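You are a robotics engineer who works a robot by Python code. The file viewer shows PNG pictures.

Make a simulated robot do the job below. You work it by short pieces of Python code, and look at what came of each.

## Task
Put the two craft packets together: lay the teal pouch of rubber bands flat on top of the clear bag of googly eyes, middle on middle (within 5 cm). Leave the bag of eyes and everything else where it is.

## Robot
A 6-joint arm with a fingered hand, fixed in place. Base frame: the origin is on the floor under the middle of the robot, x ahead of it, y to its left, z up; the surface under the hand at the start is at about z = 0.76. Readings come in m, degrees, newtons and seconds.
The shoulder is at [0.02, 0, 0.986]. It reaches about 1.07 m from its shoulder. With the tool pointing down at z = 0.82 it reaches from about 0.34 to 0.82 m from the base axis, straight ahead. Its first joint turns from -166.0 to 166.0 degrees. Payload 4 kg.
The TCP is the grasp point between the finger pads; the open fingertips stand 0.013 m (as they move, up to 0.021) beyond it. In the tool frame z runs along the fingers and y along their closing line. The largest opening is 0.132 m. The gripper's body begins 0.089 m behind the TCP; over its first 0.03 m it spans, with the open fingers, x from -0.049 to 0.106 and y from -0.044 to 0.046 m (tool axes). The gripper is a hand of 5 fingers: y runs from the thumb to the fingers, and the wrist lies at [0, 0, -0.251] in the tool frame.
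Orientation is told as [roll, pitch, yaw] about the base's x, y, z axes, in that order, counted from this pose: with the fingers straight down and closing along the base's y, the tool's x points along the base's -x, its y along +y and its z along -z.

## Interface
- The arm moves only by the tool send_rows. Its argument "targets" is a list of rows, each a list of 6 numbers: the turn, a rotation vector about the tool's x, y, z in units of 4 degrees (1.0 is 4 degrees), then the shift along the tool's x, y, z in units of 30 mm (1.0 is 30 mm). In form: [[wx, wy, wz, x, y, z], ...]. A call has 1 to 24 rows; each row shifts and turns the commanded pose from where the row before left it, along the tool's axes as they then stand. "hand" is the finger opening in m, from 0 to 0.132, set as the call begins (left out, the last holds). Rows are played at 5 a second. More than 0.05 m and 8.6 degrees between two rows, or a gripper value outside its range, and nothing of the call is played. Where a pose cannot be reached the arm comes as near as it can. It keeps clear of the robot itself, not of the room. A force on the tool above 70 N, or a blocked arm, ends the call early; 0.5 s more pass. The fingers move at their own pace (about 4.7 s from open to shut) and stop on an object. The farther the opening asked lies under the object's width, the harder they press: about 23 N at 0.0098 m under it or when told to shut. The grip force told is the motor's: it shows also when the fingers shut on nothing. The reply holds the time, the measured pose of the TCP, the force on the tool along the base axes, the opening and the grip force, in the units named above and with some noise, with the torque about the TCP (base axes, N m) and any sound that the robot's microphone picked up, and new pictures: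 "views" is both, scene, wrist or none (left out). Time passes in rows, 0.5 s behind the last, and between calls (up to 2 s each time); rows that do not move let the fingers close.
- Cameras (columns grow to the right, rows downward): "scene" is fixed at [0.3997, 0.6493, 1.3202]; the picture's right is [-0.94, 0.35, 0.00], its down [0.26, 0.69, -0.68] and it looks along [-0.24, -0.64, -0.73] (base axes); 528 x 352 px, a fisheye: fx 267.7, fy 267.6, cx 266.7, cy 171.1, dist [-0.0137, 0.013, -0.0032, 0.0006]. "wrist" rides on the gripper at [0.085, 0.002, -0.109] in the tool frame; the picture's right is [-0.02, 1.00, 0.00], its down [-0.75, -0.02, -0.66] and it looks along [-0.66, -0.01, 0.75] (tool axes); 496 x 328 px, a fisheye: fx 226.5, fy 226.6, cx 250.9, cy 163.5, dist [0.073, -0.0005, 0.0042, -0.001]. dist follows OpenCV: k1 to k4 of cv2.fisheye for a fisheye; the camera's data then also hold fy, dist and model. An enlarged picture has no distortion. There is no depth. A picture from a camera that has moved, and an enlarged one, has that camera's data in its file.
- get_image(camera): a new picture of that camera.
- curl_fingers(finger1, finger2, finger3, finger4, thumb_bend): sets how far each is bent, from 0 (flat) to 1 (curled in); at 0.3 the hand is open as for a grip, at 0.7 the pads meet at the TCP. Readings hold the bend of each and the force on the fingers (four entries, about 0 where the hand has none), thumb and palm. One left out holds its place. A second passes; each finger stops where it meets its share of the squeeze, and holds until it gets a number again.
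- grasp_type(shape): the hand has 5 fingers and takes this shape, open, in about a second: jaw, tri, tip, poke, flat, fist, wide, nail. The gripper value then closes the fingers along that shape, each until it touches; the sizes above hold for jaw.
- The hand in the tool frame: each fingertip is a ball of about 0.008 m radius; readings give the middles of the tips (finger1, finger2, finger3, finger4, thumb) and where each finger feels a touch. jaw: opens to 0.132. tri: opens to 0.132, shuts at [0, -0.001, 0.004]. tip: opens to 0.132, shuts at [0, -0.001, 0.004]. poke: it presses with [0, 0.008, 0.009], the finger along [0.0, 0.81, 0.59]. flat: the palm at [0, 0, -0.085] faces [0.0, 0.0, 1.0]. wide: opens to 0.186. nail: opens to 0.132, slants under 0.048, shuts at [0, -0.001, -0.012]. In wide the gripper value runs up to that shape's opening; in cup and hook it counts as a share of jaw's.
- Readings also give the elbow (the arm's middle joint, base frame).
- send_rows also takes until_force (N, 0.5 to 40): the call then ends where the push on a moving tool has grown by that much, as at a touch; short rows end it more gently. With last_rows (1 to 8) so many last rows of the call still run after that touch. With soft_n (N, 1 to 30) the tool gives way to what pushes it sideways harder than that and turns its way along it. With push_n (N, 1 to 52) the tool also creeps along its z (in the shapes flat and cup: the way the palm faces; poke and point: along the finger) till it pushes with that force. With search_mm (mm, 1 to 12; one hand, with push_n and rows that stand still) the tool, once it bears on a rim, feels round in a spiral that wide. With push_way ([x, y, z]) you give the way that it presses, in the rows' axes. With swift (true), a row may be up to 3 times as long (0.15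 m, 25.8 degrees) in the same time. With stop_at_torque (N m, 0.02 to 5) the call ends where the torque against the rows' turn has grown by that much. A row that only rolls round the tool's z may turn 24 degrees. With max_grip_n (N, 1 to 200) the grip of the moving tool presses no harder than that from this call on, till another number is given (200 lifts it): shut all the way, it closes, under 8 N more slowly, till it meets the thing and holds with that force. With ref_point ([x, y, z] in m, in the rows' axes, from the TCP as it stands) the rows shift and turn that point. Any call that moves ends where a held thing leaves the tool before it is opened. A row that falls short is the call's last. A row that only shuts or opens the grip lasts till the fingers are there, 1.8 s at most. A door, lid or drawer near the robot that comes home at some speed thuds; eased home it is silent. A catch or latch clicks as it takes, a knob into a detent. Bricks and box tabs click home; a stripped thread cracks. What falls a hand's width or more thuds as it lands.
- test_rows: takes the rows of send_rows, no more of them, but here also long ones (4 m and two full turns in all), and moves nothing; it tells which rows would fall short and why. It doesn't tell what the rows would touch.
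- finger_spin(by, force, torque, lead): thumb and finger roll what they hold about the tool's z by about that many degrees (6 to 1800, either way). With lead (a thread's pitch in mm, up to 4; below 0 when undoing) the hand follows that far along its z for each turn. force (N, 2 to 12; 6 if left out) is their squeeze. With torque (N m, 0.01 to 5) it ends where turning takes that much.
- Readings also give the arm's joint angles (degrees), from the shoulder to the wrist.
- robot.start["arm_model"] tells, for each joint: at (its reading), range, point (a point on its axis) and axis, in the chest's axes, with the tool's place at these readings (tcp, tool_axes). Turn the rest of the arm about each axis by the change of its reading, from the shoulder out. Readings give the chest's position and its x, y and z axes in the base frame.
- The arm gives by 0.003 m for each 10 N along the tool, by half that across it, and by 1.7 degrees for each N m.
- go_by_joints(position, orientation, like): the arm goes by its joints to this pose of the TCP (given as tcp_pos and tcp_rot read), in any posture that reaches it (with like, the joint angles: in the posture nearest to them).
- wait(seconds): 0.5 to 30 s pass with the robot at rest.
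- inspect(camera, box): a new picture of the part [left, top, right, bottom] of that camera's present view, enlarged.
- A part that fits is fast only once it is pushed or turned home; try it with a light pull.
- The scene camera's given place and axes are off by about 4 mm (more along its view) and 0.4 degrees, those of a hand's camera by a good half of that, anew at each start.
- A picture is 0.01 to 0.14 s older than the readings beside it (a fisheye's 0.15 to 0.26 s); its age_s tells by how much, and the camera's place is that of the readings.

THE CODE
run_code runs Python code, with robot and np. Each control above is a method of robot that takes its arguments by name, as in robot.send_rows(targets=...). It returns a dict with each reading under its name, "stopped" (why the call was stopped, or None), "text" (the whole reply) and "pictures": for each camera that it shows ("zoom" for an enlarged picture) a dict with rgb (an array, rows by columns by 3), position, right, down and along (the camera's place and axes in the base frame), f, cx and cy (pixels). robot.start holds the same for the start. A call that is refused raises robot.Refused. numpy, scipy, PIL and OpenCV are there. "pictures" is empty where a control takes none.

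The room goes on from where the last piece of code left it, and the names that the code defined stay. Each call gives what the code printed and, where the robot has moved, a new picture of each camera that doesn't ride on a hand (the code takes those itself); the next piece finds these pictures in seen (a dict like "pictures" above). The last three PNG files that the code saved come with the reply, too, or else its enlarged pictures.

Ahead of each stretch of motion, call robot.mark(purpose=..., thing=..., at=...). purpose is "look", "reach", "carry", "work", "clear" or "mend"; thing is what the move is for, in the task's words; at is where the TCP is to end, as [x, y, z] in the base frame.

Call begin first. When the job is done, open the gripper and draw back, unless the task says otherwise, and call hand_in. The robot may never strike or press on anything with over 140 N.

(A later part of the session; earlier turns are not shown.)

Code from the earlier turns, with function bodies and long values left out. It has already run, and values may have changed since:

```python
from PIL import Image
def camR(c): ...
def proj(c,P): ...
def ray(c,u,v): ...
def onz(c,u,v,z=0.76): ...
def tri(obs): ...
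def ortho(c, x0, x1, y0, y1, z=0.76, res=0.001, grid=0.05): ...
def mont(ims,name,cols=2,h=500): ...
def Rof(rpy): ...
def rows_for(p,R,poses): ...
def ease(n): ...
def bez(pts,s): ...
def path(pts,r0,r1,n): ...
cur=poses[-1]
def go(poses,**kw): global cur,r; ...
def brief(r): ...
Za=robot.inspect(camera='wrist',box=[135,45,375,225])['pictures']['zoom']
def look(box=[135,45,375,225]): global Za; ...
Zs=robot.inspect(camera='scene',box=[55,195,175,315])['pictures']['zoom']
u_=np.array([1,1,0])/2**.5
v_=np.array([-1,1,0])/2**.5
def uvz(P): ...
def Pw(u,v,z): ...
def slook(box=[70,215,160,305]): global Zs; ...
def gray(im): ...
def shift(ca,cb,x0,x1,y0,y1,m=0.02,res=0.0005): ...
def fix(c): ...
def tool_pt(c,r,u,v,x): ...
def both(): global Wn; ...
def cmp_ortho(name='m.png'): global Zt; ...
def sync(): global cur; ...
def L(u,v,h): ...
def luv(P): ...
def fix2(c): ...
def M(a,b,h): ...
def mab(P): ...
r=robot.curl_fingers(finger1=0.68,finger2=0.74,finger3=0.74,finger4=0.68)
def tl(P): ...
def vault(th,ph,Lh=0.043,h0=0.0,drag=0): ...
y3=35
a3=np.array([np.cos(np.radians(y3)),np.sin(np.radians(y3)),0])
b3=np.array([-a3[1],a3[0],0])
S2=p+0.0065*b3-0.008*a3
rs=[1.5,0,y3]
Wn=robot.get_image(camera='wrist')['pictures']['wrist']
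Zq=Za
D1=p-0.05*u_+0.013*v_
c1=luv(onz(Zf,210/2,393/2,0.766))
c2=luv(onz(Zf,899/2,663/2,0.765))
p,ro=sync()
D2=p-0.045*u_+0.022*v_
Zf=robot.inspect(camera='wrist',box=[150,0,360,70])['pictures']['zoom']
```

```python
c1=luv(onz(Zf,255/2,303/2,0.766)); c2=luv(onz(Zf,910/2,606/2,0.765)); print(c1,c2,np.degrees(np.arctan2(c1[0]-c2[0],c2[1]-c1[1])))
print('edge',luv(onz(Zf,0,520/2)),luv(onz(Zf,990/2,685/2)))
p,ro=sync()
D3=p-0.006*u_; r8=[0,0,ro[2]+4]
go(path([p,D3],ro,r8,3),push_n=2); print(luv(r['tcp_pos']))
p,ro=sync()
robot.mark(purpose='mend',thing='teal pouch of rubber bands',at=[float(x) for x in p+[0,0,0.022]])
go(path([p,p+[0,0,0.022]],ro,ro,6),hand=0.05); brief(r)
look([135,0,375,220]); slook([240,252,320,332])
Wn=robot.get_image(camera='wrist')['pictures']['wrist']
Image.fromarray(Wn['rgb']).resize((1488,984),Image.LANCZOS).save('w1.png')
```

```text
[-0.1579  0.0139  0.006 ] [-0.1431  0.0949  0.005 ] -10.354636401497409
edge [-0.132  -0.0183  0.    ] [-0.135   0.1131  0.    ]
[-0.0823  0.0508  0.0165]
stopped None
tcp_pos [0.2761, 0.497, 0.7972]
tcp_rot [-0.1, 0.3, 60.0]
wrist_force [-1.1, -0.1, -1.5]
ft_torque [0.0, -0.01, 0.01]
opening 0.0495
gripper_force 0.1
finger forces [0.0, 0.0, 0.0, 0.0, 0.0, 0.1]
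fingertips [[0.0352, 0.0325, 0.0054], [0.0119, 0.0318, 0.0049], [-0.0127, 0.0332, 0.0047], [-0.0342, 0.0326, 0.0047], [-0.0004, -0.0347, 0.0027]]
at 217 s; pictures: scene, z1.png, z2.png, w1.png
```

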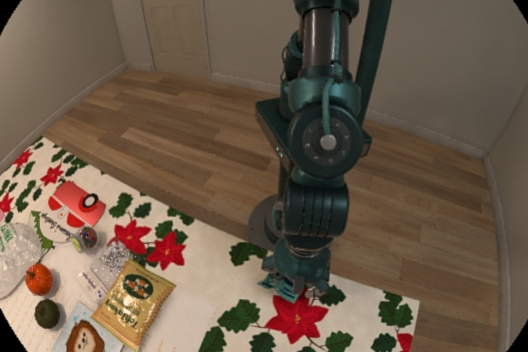

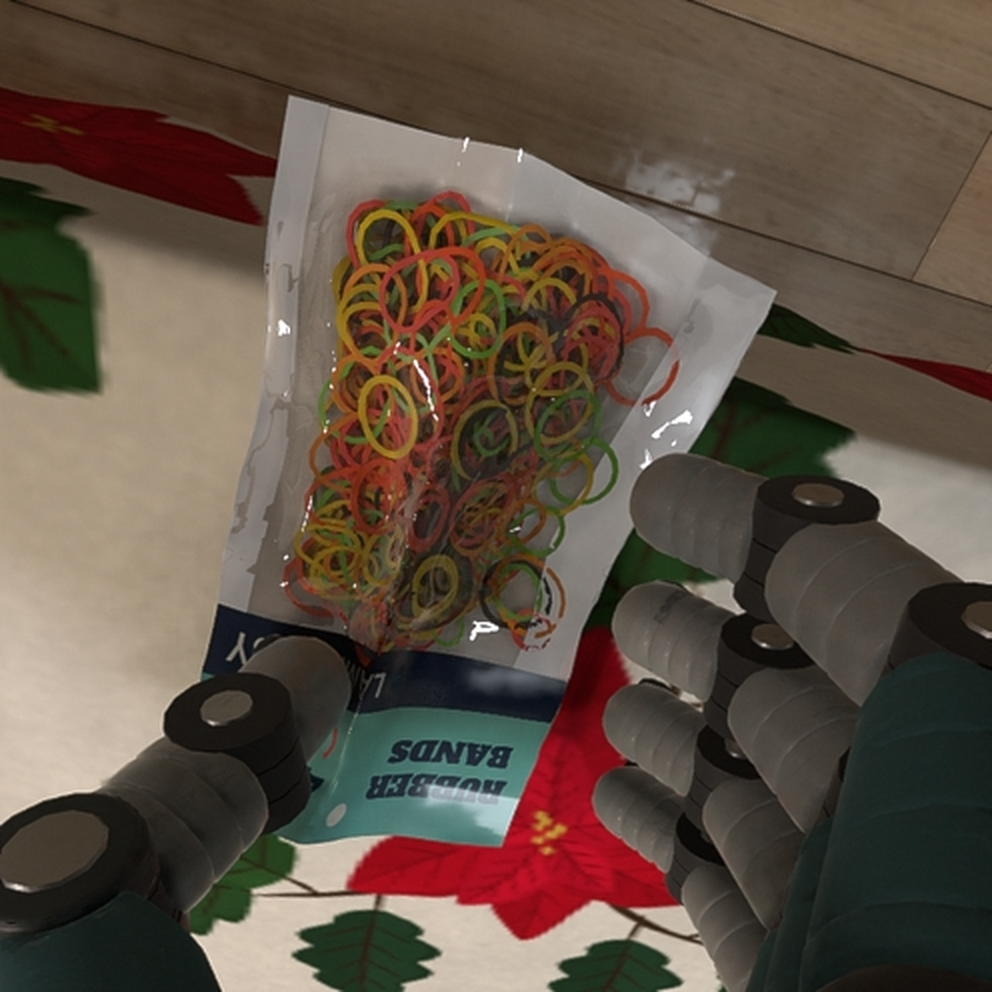

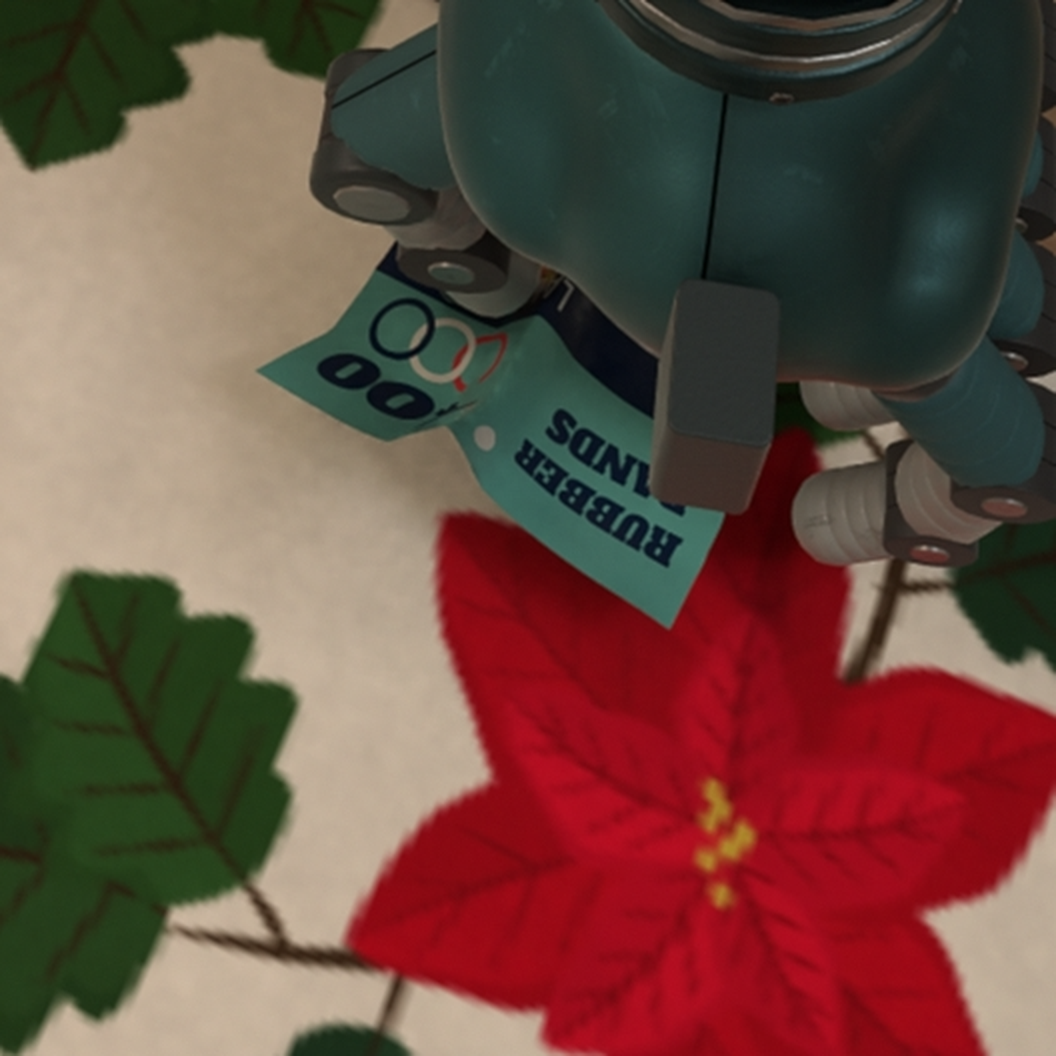

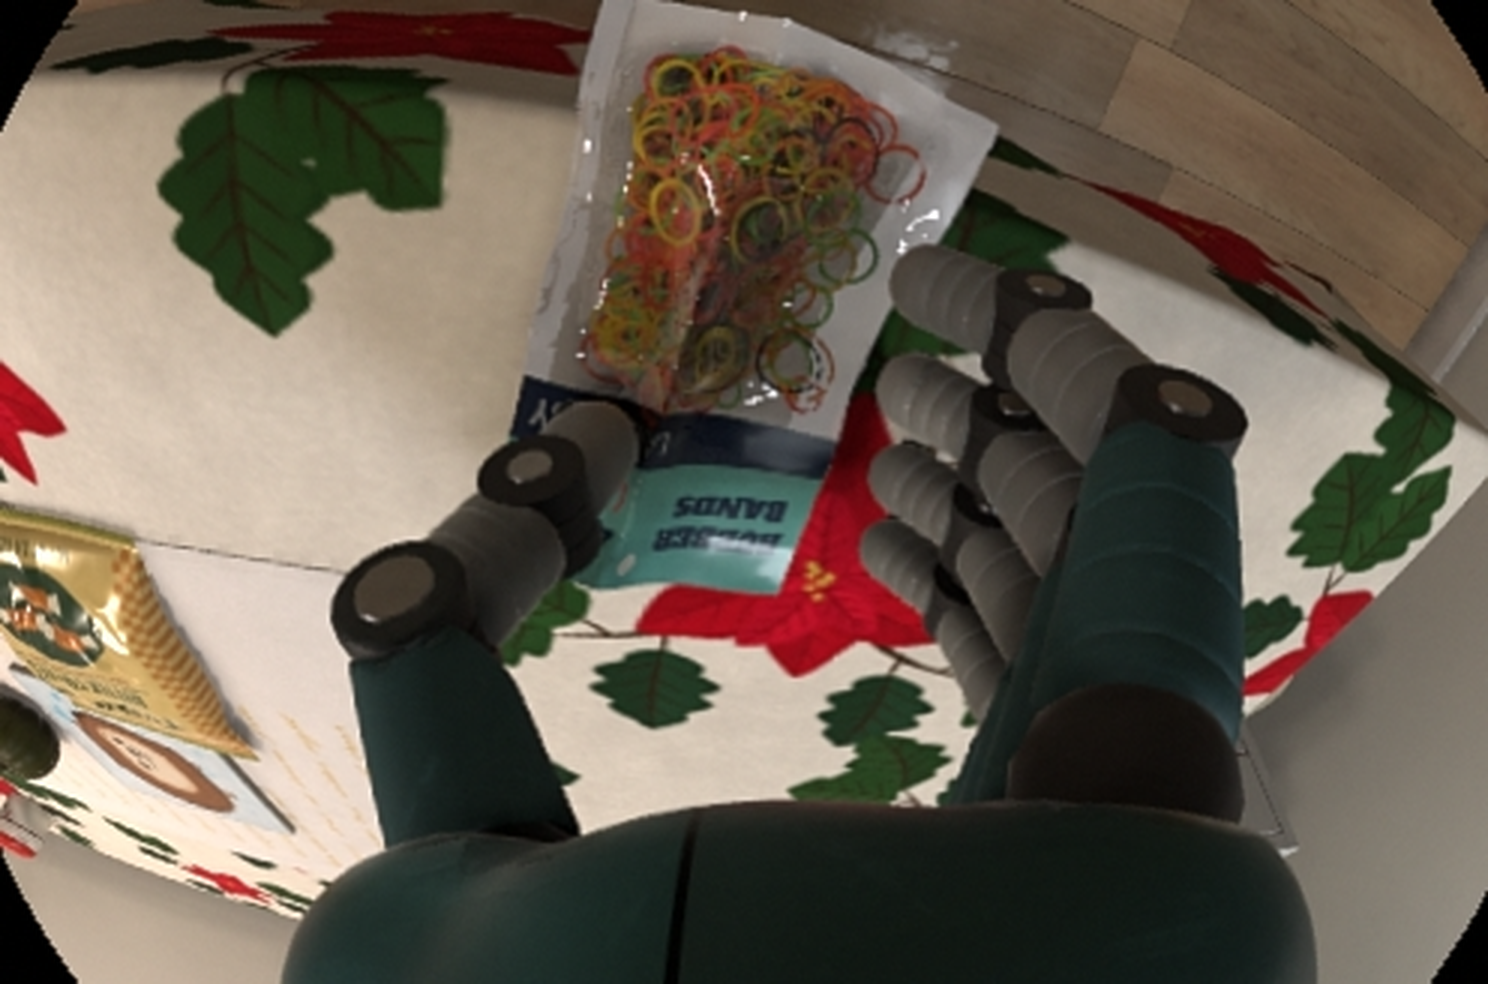

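```python
for n,(a,b) in {'hole':((337,815),(484,438)),'hdr A':((502,846),(670,629))}.items():
    P,e=tri([(Za,a[0]/2,a[1]/2),(fix2(Zs),b[0]/2,b[1]/2)]); print(n,luv(P),e)
p,ro=sync()
yb=Rof([0,0,ro[2]])[:,1]
U1=p-0.019*yb+[0,0,-0.003]; ru=[-16,0,ro[2]-8]
robot.mark(purpose='mend',thing='teal pouch caught on the thumb nail',at=[float(x) for x in U1-[0,0,0.015]])
go([(p+(U1-p)*min(1,i/7),Rof(ro)) for i in range(1,8)],hand=0.012); brief(r)
U2=U1.copy(); U2[2]=0.7825
go(path([U1,U2],ro,ru,5))
go([(U2-[0,0,0.0012*i],Rof(ru)) for i in range(1,8)],until_force=4); brief(r); print(luv(r['tcp_pos']))
look([135,0,375,220]); Zq=Za
p,ro=sync(); yt=Rof(ro)[:,1]
go([(p-yt*0.0028*min(i,4),Rof(ro)) for i in range(1,6)],hand=0.034,push_n=4); brief(r); print(luv(r['tcp_pos']))
look([135,0,375,220]); mont([Zq,Za],'z1.png',h=850); slook([240,252,320,332])
```

```text
hole [-0.0422  0.0287  0.0375] [0.0006, 0.0006]
hdr A [-0.0291  0.07    0.027 ] [0.0008, 0.0008]
stopped None
tcp_pos [0.2923, 0.489, 0.795]
tcp_rot [-0.1, 0.3, 60.0]
wrist_force [0.0, -0.2, 0.5]
ft_torque [-0.02, -0.02, 0.0]
opening 0.0121
gripper_force 5.7
finger forces [0.1, 0.0, 0.0, 0.0, 0.0, 0.0]
fingertips [[0.0355, 0.0129, 0.0039], [0.0121, 0.0119, 0.0038], [-0.0125, 0.0118, 0.0043], [-0.0354, 0.0118, 0.004], [0.0005, -0.0108, 0.0009]]
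stopped stopped in row 5: the force on the tool changed by as much as was asked; the commanded pose now lies on the row's line, as far along as the tool got
tcp_pos [0.2927, 0.4874, 0.7803]
tcp_rot [-15.8, -0.1, 51.9]
wrist_force [0.6, 0.7, 1.8]
ft_torque [-0.02, 0.05, -0.01]
opening 0.0123
gripper_force 0.1
finger forces [0.1, 0.1, 0.0, 0.1, 0.1, 0.0]
fingertips [[0.0351, 0.0144, 0.0051], [0.0121, 0.0141, 0.0052], [-0.0123, 0.0144, 0.0048], [-0.0347, 0.0133, 0.0046], [0.0004, -0.0157, 0.0032]]
[-0.0777  0.0316  0.0203]
stopped None
tcp_pos [0.3008, 0.4821, 0.7836]
tcp_rot [-15.6, -0.1, 51.9]
wrist_force [0.2, 0.9, 6.1]
ft_torque [0.0, 0.17, -0.03]
opening 0.0349
gripper_force 0.1
finger forces [0.1, 0.0, 0.0, 0.0, 0.0, 0.0]
fingertips [[0.0354, 0.0287, 0.0059], [0.012, 0.0267, 0.0066], [-0.0124, 0.0248, 0.005], [-0.0356, 0.0252, 0.0054], [-0.0003, -0.0273, 0.0025]]
[-0.0757  0.0221  0.0236]
at 227 s; pictures: scene, z1.png, z2.png
```

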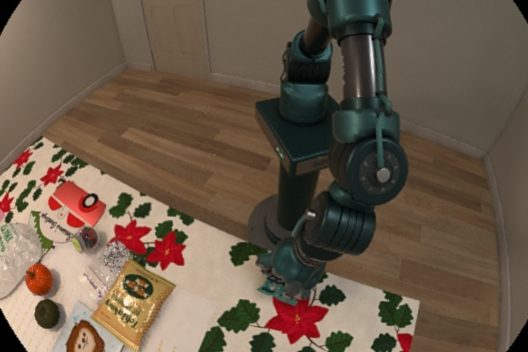

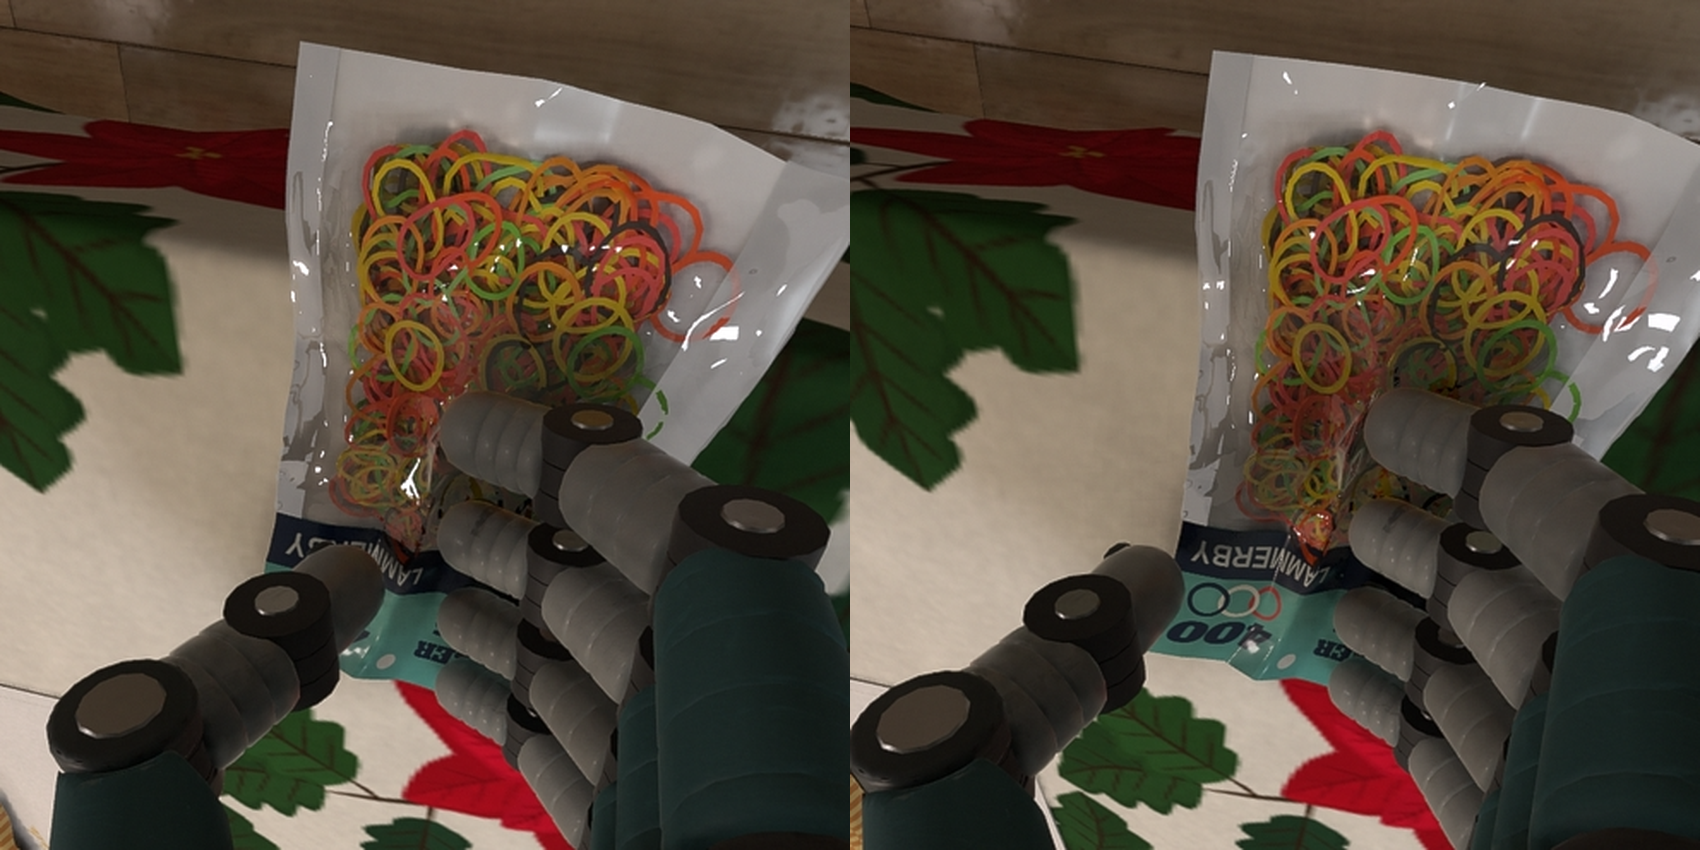

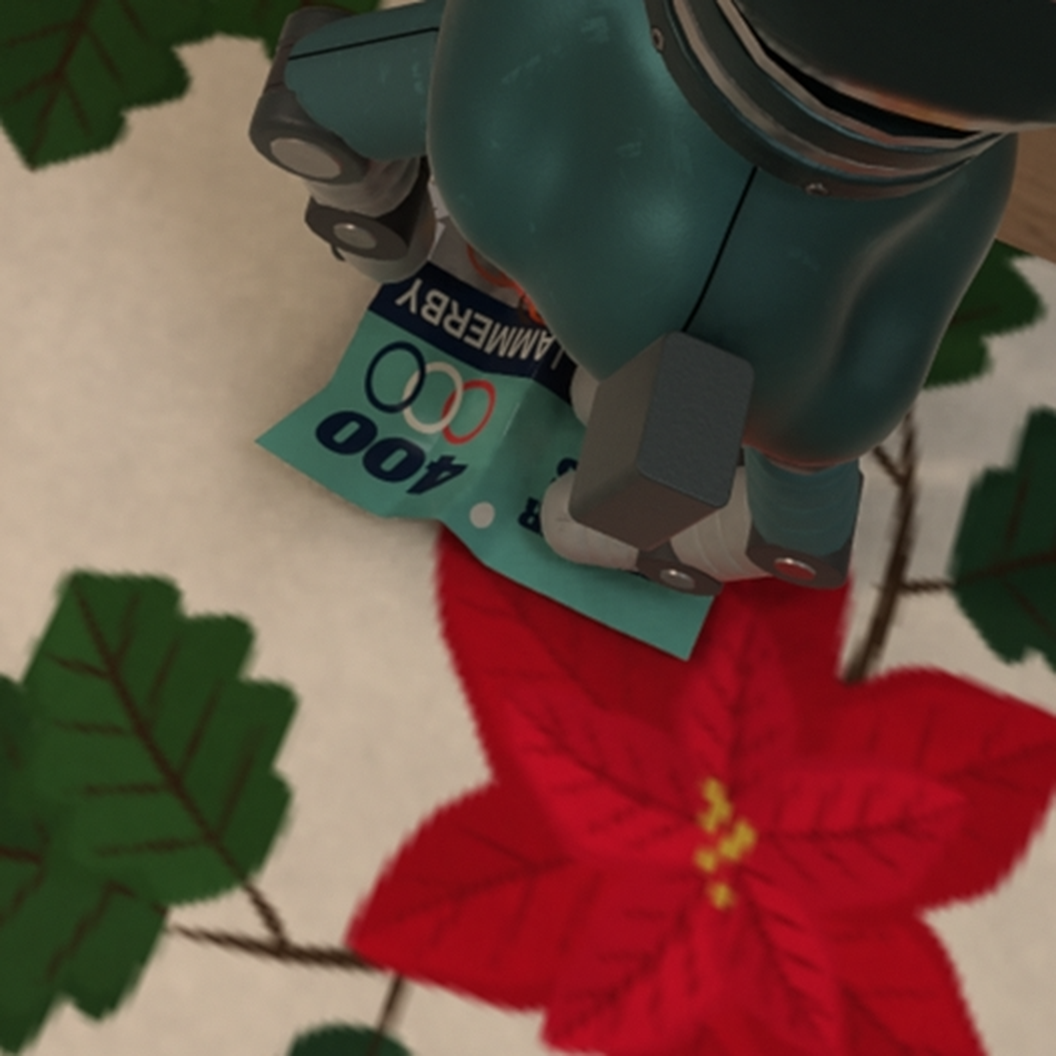

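```python
p,ro=sync(); yb=Rof([0,0,ro[2]])[:,1]
V1=p+[0,0,0.024]+0.008*yb
robot.mark(purpose='mend',thing='teal pouch of rubber bands',at=[float(x) for x in V1])
go(path([p,p+[0,0,0.012],V1],ro,[-5,0,45],6)); brief(r); print(luv(r['tcp_pos']))
look([155,0,395,220]); slook([240,252,320,332])
```

```text
stopped None
tcp_pos [0.2934, 0.4858, 0.8057]
tcp_rot [-5.4, -0.1, 44.9]
wrist_force [-0.1, -1.1, 0.4]
ft_torque [-0.01, 0.01, -0.03]
opening 0.0344
gripper_force 0.1
finger forces [0.0, 0.0, 0.1, 0.0, 0.1, 0.0]
fingertips [[0.035, 0.025, 0.0048], [0.0123, 0.0251, 0.0044], [-0.0124, 0.0248, 0.005], [-0.0356, 0.0252, 0.0054], [-0.0003, -0.0273, 0.0025]]
[-0.0783  0.03    0.0457]
at 230 s; pictures: scene, z1.png, z2.png
```

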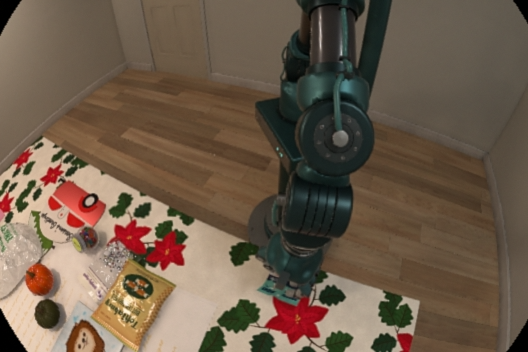

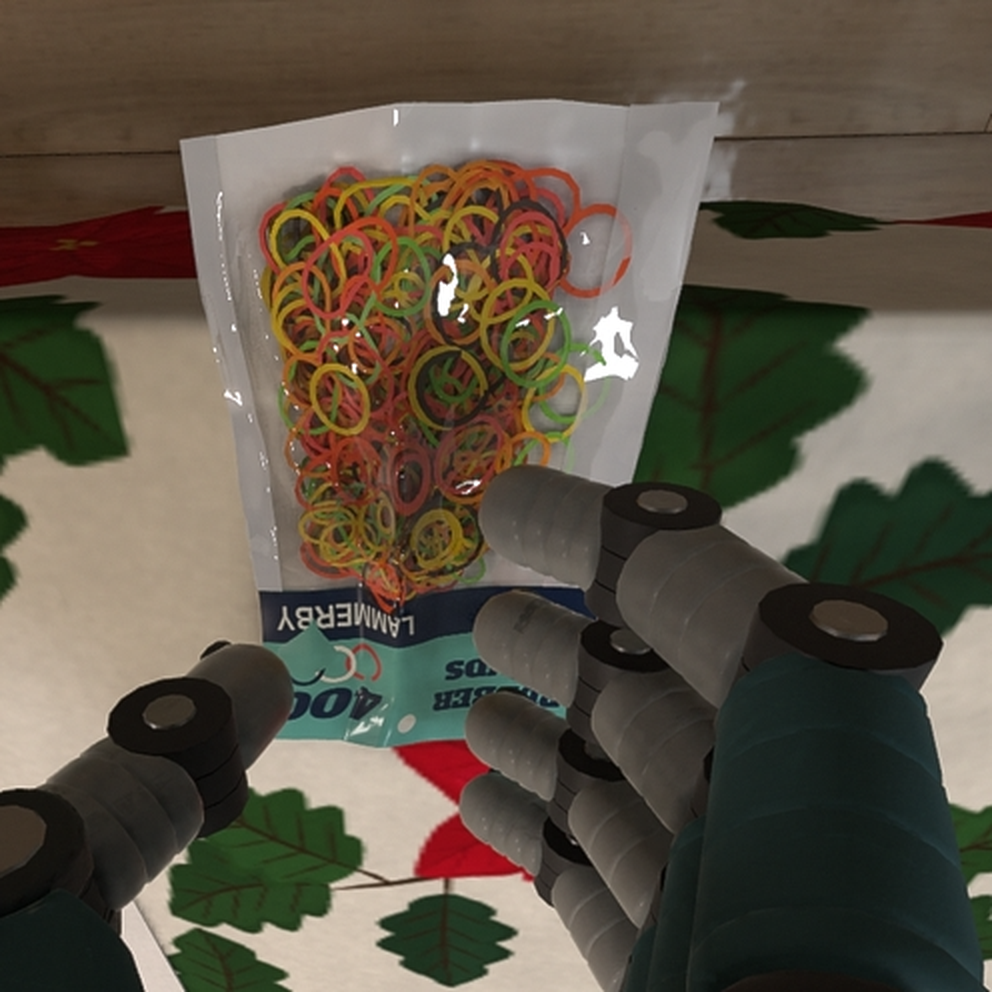

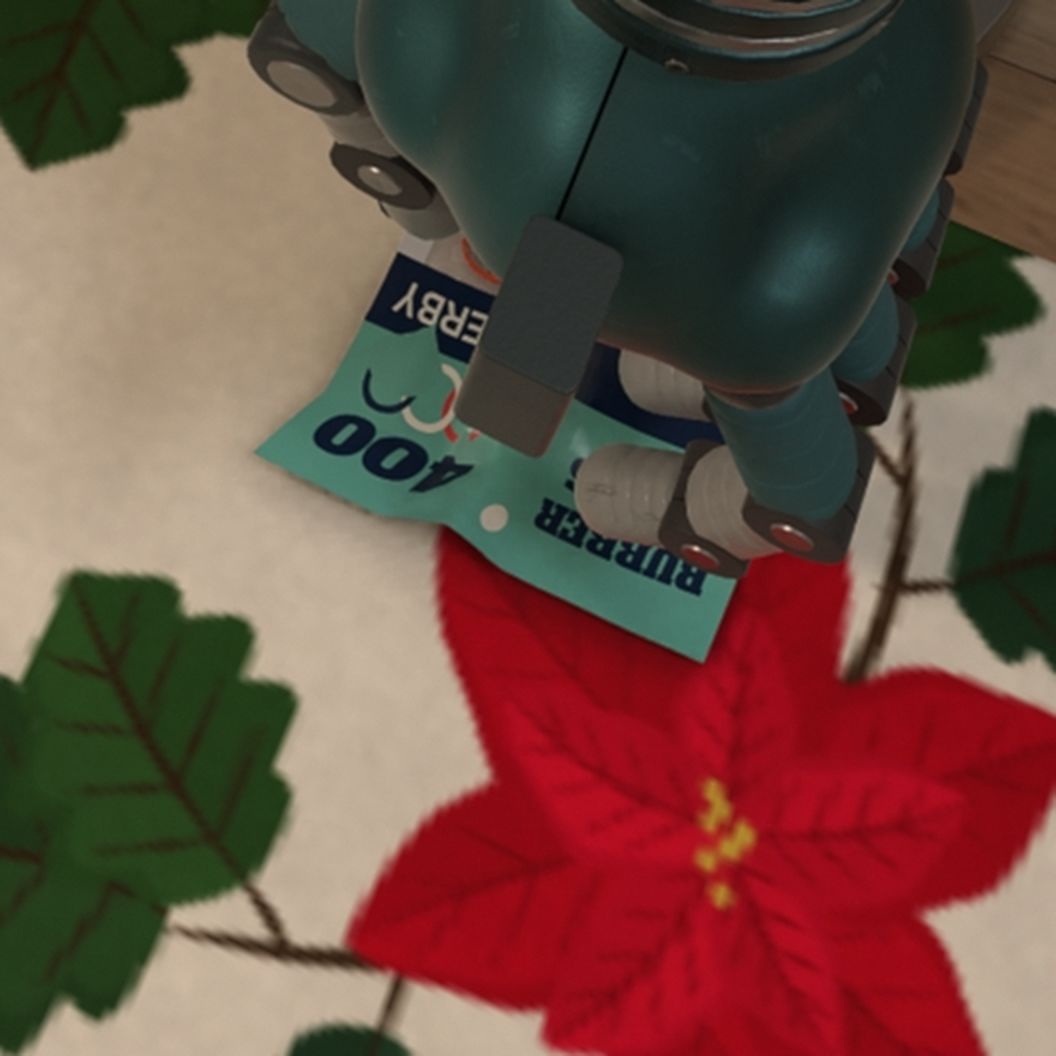

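```python
c1=luv(onz(Za,180/2,139/2,0.764)); c2=luv(onz(Za,719/2,102/2,0.764)); c3=luv(onz(Za,259/2,590/2,0.763)); print(c1,c2,c3)
print('edge',luv(onz(Za,0,318/2)),luv(onz(Za,990/2,310/2)))
print('hdr',luv(onz(fix2(Zs),256/2,454/2,0.764)),luv(onz(fix2(Zs),704/2,662/2,0.764)))
vc=(c1[1]+c2[1])/2; ue=(c1[0]+c2[0])/2; print(ue,vc)
p,ro=sync()
X1=L(ue+0.002,vc,0.055); rx=[42,0,-44]
X2=L(ue+0.002,vc,0.008)
n=16; poses=[]
for s in ease(n):
    poses.append((bez([p,p+[0,0,0.03],X1+[0,0,0.03],X1],s),Rof([ro[0]+(rx[0]-ro[0])*s**1.6,0,ro[2]+(rx[2]-ro[2])*s])))
n=21; poses=[(bez([p,p+[0,0,0.03],X1+[0,0,0.03],X1],s),Rof([ro[0]+(rx[0]-ro[0])*s**1.6,0,ro[2]+(rx[2]-ro[2])*s])) for s in ease(n)]
rows=rows_for(p,cur[1],poses+[(X2,Rof(rx)),(L(-0.13,vc,0.009),Rof([50,0,-44])),(L(-0.139,vc,0.02),Rof([50,0,-44]))])
print(np.linalg.norm(np.array(rows)[:n,:3],axis=1).max()*4)
t=robot.test_rows(targets=rows); print(t['text'])
t=robot.test_rows(targets=rows[:n+1]); print(t['text'])
if 'every row is in reach' in t['text']:
    robot.mark(purpose='reach',thing='teal pouch of rubber bands',at=[float(x) for x in L(-0.139,vc,0.02)])
    go(poses,hand=0.042,views='wrist'); print(r['text']); print(luv(r['tcp_pos']))
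    Wn=r['pictures']['wrist']
    Image.fromarray(Wn['rgb']).resize((1488,984),Image.LANCZOS).save('w1.png')
    slook([240,232,330,322])
```

```text
[-0.1591 -0.0055  0.004 ] [-0.162   0.0798  0.004 ] [-0.0745 -0.0034  0.003 ]
edge [-0.1322 -0.049   0.    ] [-0.1332  0.1351  0.    ]
hdr [-0.0316 -0.0128  0.004 ] [-0.033   0.0781  0.004 ]
-0.16055 0.037149999999999996
7.36227306668503
every row is in reach
fingertips at the last pose, as now bent (base frame): [[0.236, 0.487, 0.796], [0.252, 0.471, 0.796], [0.27, 0.454, 0.796], [0.286, 0.438, 0.796], [0.236, 0.437, 0.757]]
every row is in reach
fingertips at the last pose, as now bent (base frame): [[0.223, 0.474, 0.781], [0.24, 0.458, 0.781], [0.257, 0.442, 0.781], [0.274, 0.426, 0.781], [0.221, 0.421, 0.748]]
time_s: 237.1
tcp_pos: [0.2339, 0.435, 0.8143]
tcp_rot: [41.6, 0.2, -43.9]
wrist_force: [0.1, 0.3, -0.5]
ft_torque: [0.0, 0.02, -0.01]
opening: 0.0421
gripper_force: 0.1
shape: jaw
bend: [0.57, 0.57, 0.58, 0.57, 0.57]
finger forces: [0.0, 0.0, 0.1, 0.0, 0.0, 0.0]
fingertips: [[0.035, 0.0285, 0.0045], [0.0121, 0.0291, 0.0055], [-0.012, 0.029, 0.0045], [-0.0354, 0.0294, 0.0049], [-0.0001, -0.0313, 0.0032]]
joint angles: [-78.9, 32.0, 0.0, 146.2, 25.1, -32.5, 40.0]
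elbow: [0.0744, 0.2702, 1.3511]
joints allow a turn about the tool's z of: [130.0, -210.0]
chest position: [0.0004, -0.0005, 0.9865]
chest axes: [[1.0, 0.0, 0.0], [0.0, 1.0, 0.0], [0.0, 0.0, 1.0]]
[-0.1563  0.0361  0.0543]
at 238 s; pictures: scene, w1.png, z2.png
```

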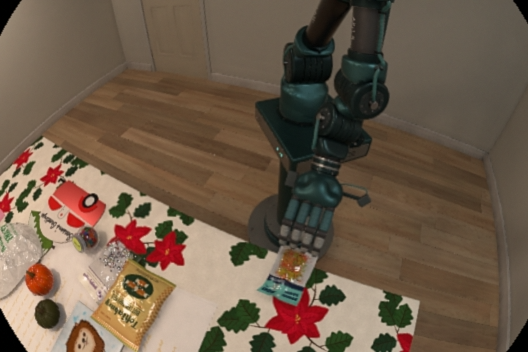

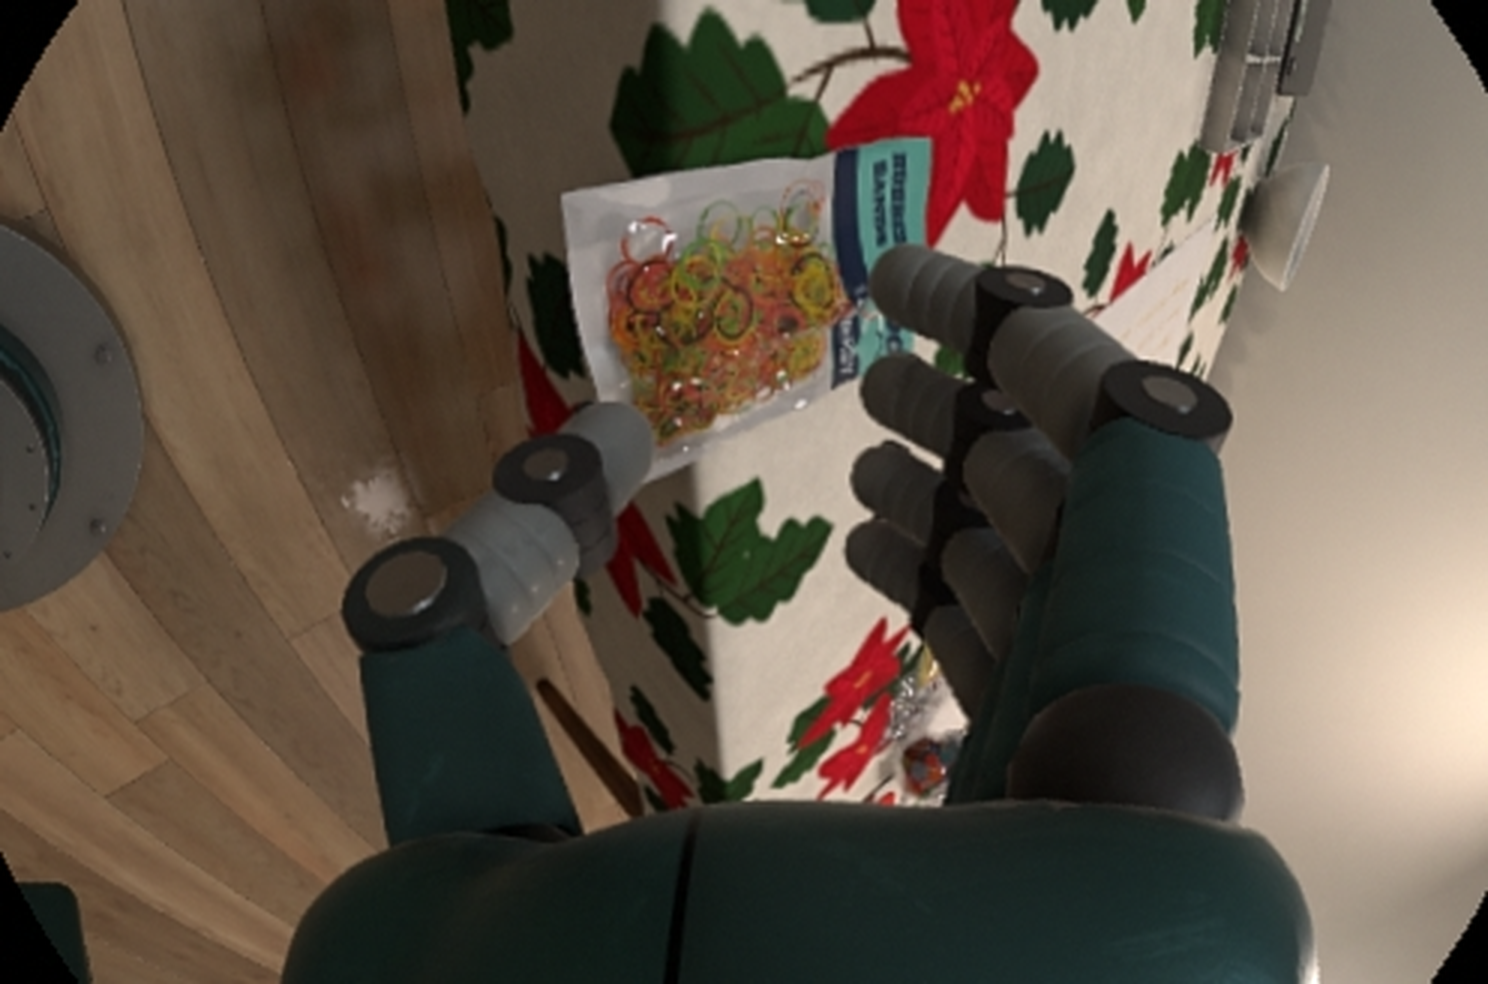

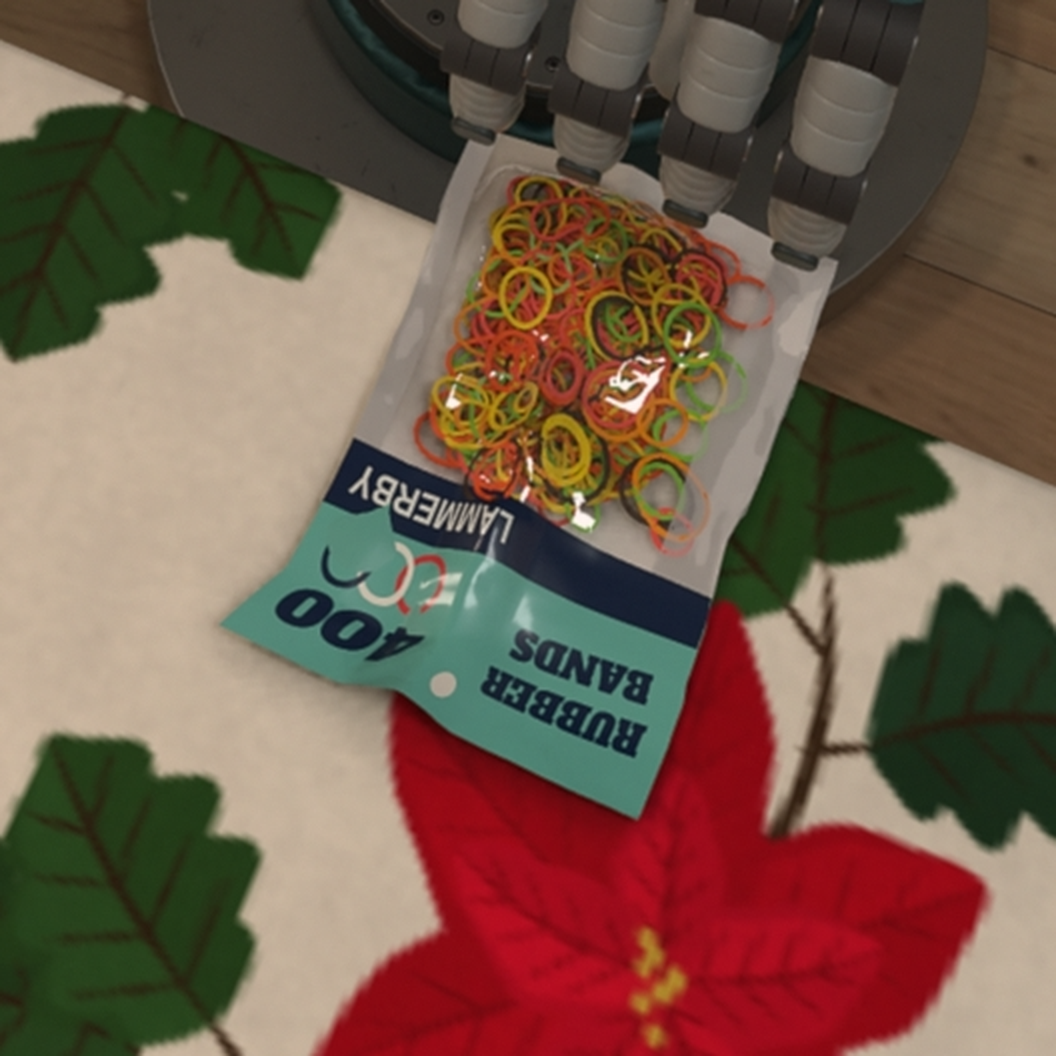

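```python
p,ro=sync(); ry=[50,0,-44]
X3=L(-0.131,vc,0.010); X4=L(-0.139,vc,0.022)
poses=[(L(u,vc,h),Rof([ph,0,-44])) for u,h,ph in [(-0.157,0.052,41.6),(-0.157,0.045,41.6),(-0.157,0.035,41.6),(-0.157,0.025,41.6),(-0.157,0.016,41.6),(-0.155,0.010,42),(-0.149,0.008,44),(-0.141,0.008,46.5),(-0.134,0.009,49),(-0.131,0.010,50)]]
go(poses); brief(r); print(luv(r['tcp_pos']))
look([135,20,385,270]); Zq=Za
if not r['stopped']:
    go([(X3+(X4-X3)*min(1,i/7),Rof(ry)) for i in range(1,11)],hand=0.0,max_grip_n=6); brief(r); print(luv(r['tcp_pos']))
look([135,20,385,270]); mont([Zq,Za],'z1.png',h=850); slook([240,232,330,322])
```

```text
stopped None
tcp_pos [0.2512, 0.4544, 0.7702]
tcp_rot [49.9, 0.2, -44.0]
wrist_force [-0.9, -0.3, 0.0]
ft_torque [-0.02, -0.03, 0.01]
opening 0.0421
gripper_force 0.0
finger forces [0.1, 0.0, 0.0, 0.0, 0.0, 0.0]
fingertips [[0.035, 0.0285, 0.0045], [0.0121, 0.0291, 0.0055], [-0.012, 0.029, 0.0045], [-0.0354, 0.0294, 0.0049], [-0.0001, -0.0313, 0.0032]]
[-0.1304  0.0376  0.0102]
stopped None
tcp_pos [0.2469, 0.4514, 0.7776]
tcp_rot [50.0, 0.1, -43.9]
wrist_force [-0.5, -0.2, 0.5]
ft_torque [-0.02, -0.04, 0.01]
opening 0.0063
gripper_force 0.0
finger forces [0.0, 0.0, 0.0, 0.0, 0.1, 0.1]
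fingertips [[0.0348, 0.0118, 0.005], [0.0123, 0.0114, 0.0047], [-0.0118, 0.0127, 0.005], [-0.035, 0.0085, 0.0052], [0.0003, -0.0136, 0.0038]]
[-0.1356  0.0385  0.0176]
at 247 s; pictures: scene, z1.png, z2.png
```

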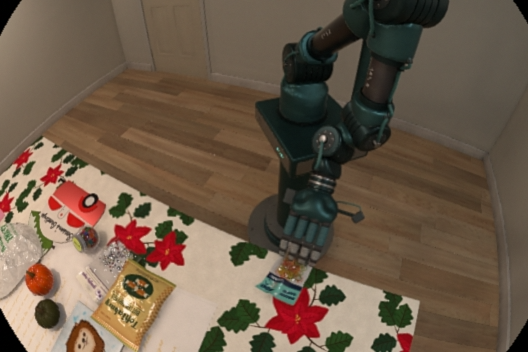

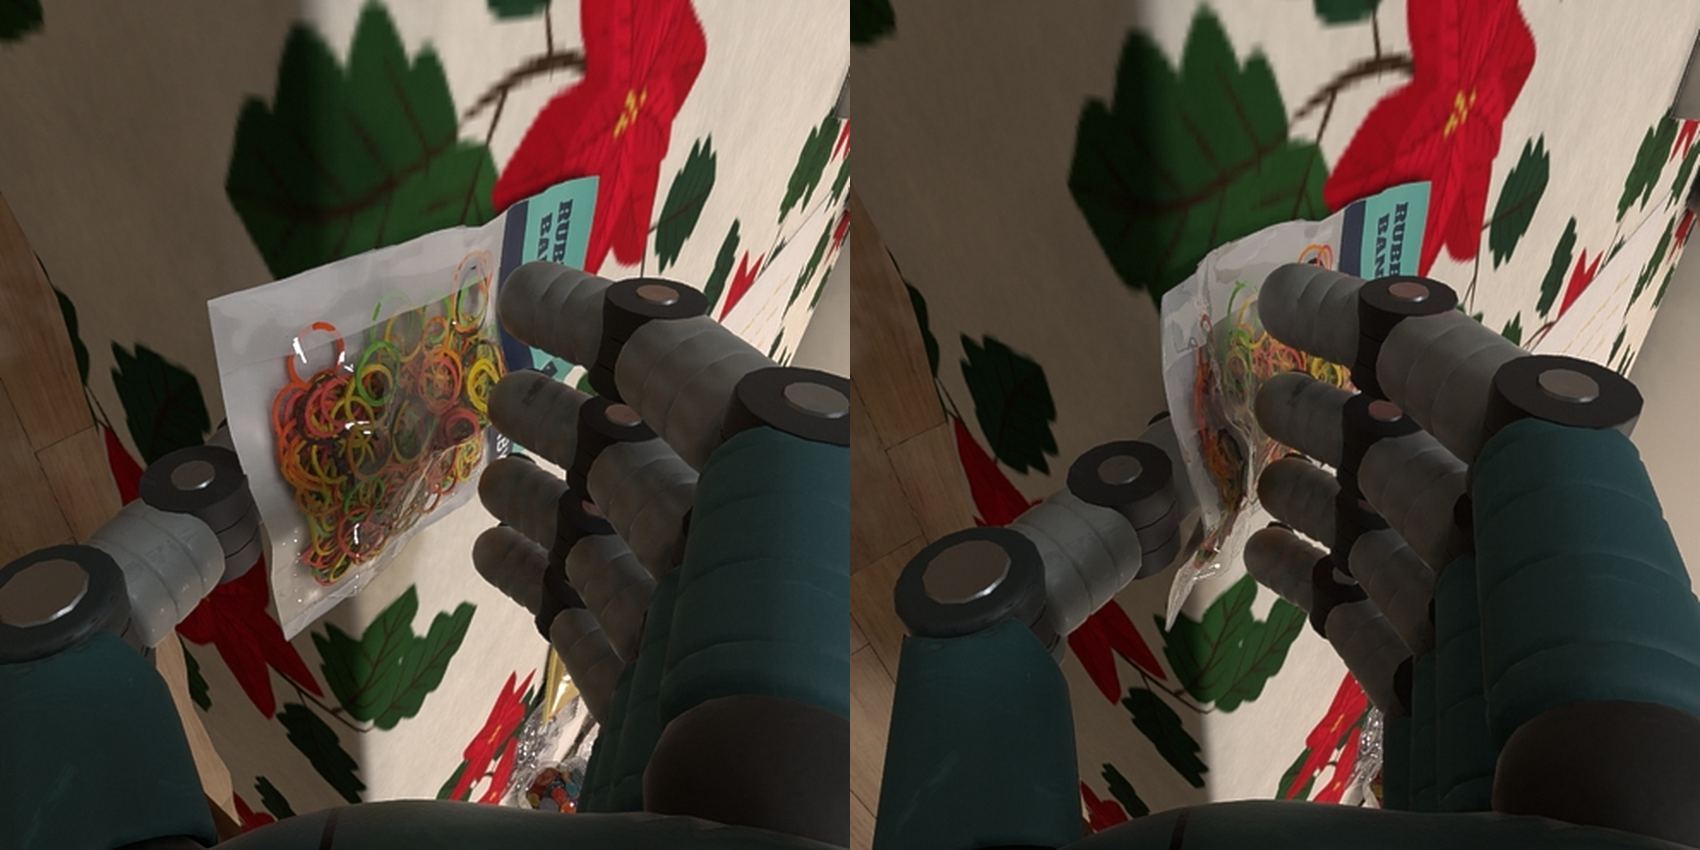

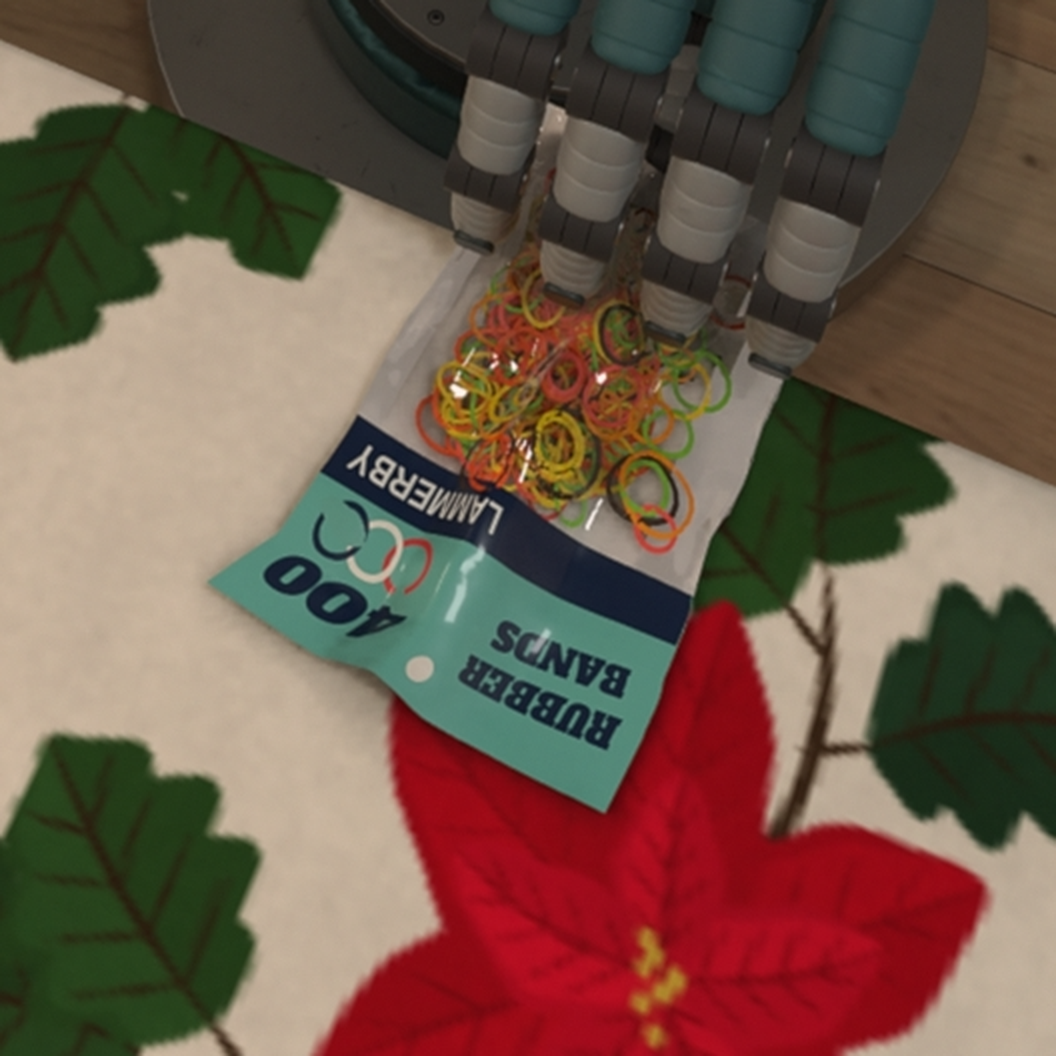

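```python
print(r['text'][-300:])
p,ro=sync()
go([cur],hand=0.0); brief(r)
p,ro=sync()
X5=L(-0.10,vc,0.075)
robot.mark(purpose='carry',thing='teal pouch of rubber bands',at=[float(x) for x in Pw(-0.05,0,0.80)])
if r['gripper_force']>2:
    go(path([p,p+[0,0,0.02]+0.008*u_,X5],ro,[52,0,-46],8),views='wrist'); print(r['text']); print(luv(r['tcp_pos']))
look([135,20,385,270]); slook([230,232,330,332])
```

```text
of reach, approached as far as the arm can: row 6 (row 6: joint 3 at its end (1 is at the shoulder); short by 0.004 m and 0.0 degrees)
joints allow a turn about the tool's z of: [110.0, -230.0]
chest position: [0.0004, -0.0005, 0.9865]
chest axes: [[1.0, 0.0, 0.0], [0.0, 1.0, 0.0], [0.0, 0.0, 1.0]]
stopped None
tcp_pos [0.2464, 0.451, 0.7779]
tcp_rot [49.9, 0.1, -44.0]
wrist_force [-0.8, -0.1, 0.7]
ft_torque [-0.02, 0.03, -0.01]
opening 0.0001
gripper_force 4.5
finger forces [0.0, 0.0, 0.0, 0.0, 1.5, 0.0]
fingertips [[0.0358, 0.0012, 0.0036], [0.0124, 0.0051, 0.0056], [-0.0121, 0.0044, 0.0059], [-0.0351, -0.0015, 0.0055], [-0.0005, -0.0113, 0.0031]]
time_s: 252.2
tcp_pos: [0.2737, 0.4748, 0.836]
tcp_rot: [52.0, -0.1, -46.0]
wrist_force: [-0.5, -0.1, -0.7]
ft_torque: [-0.04, 0.0, 0.0]
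opening: 0.0001
gripper_force: 6.3
shape: jaw
bend: [0.72, 0.7, 0.71, 0.74, 0.7]
finger forces: [0.1, 0.0, 0.0, 0.0, 0.1, 0.0]
fingertips: [[0.0358, 0.0012, 0.0036], [0.0128, 0.0066, 0.0066], [-0.0121, 0.0044, 0.0059], [-0.0352, -0.0028, 0.0042], [0.0001, -0.0101, 0.0023]]
joint angles: [-79.7, 35.7, 0.0, 142.0, 35.7, -38.0, 47.5]
elbow: [0.0716, 0.2928, 1.332]
joints allow a turn about the tool's z of: [120.0, -220.0]
chest position: [0.0004, -0.0005, 0.9865]
chest axes: [[1.0, 0.0, 0.0], [0.0, 1.0, 0.0], [0.0, 0.0, 1.0]]
[-0.1001  0.0361  0.076 ]
at 254 s; pictures: scene, z1.png, z2.png
```

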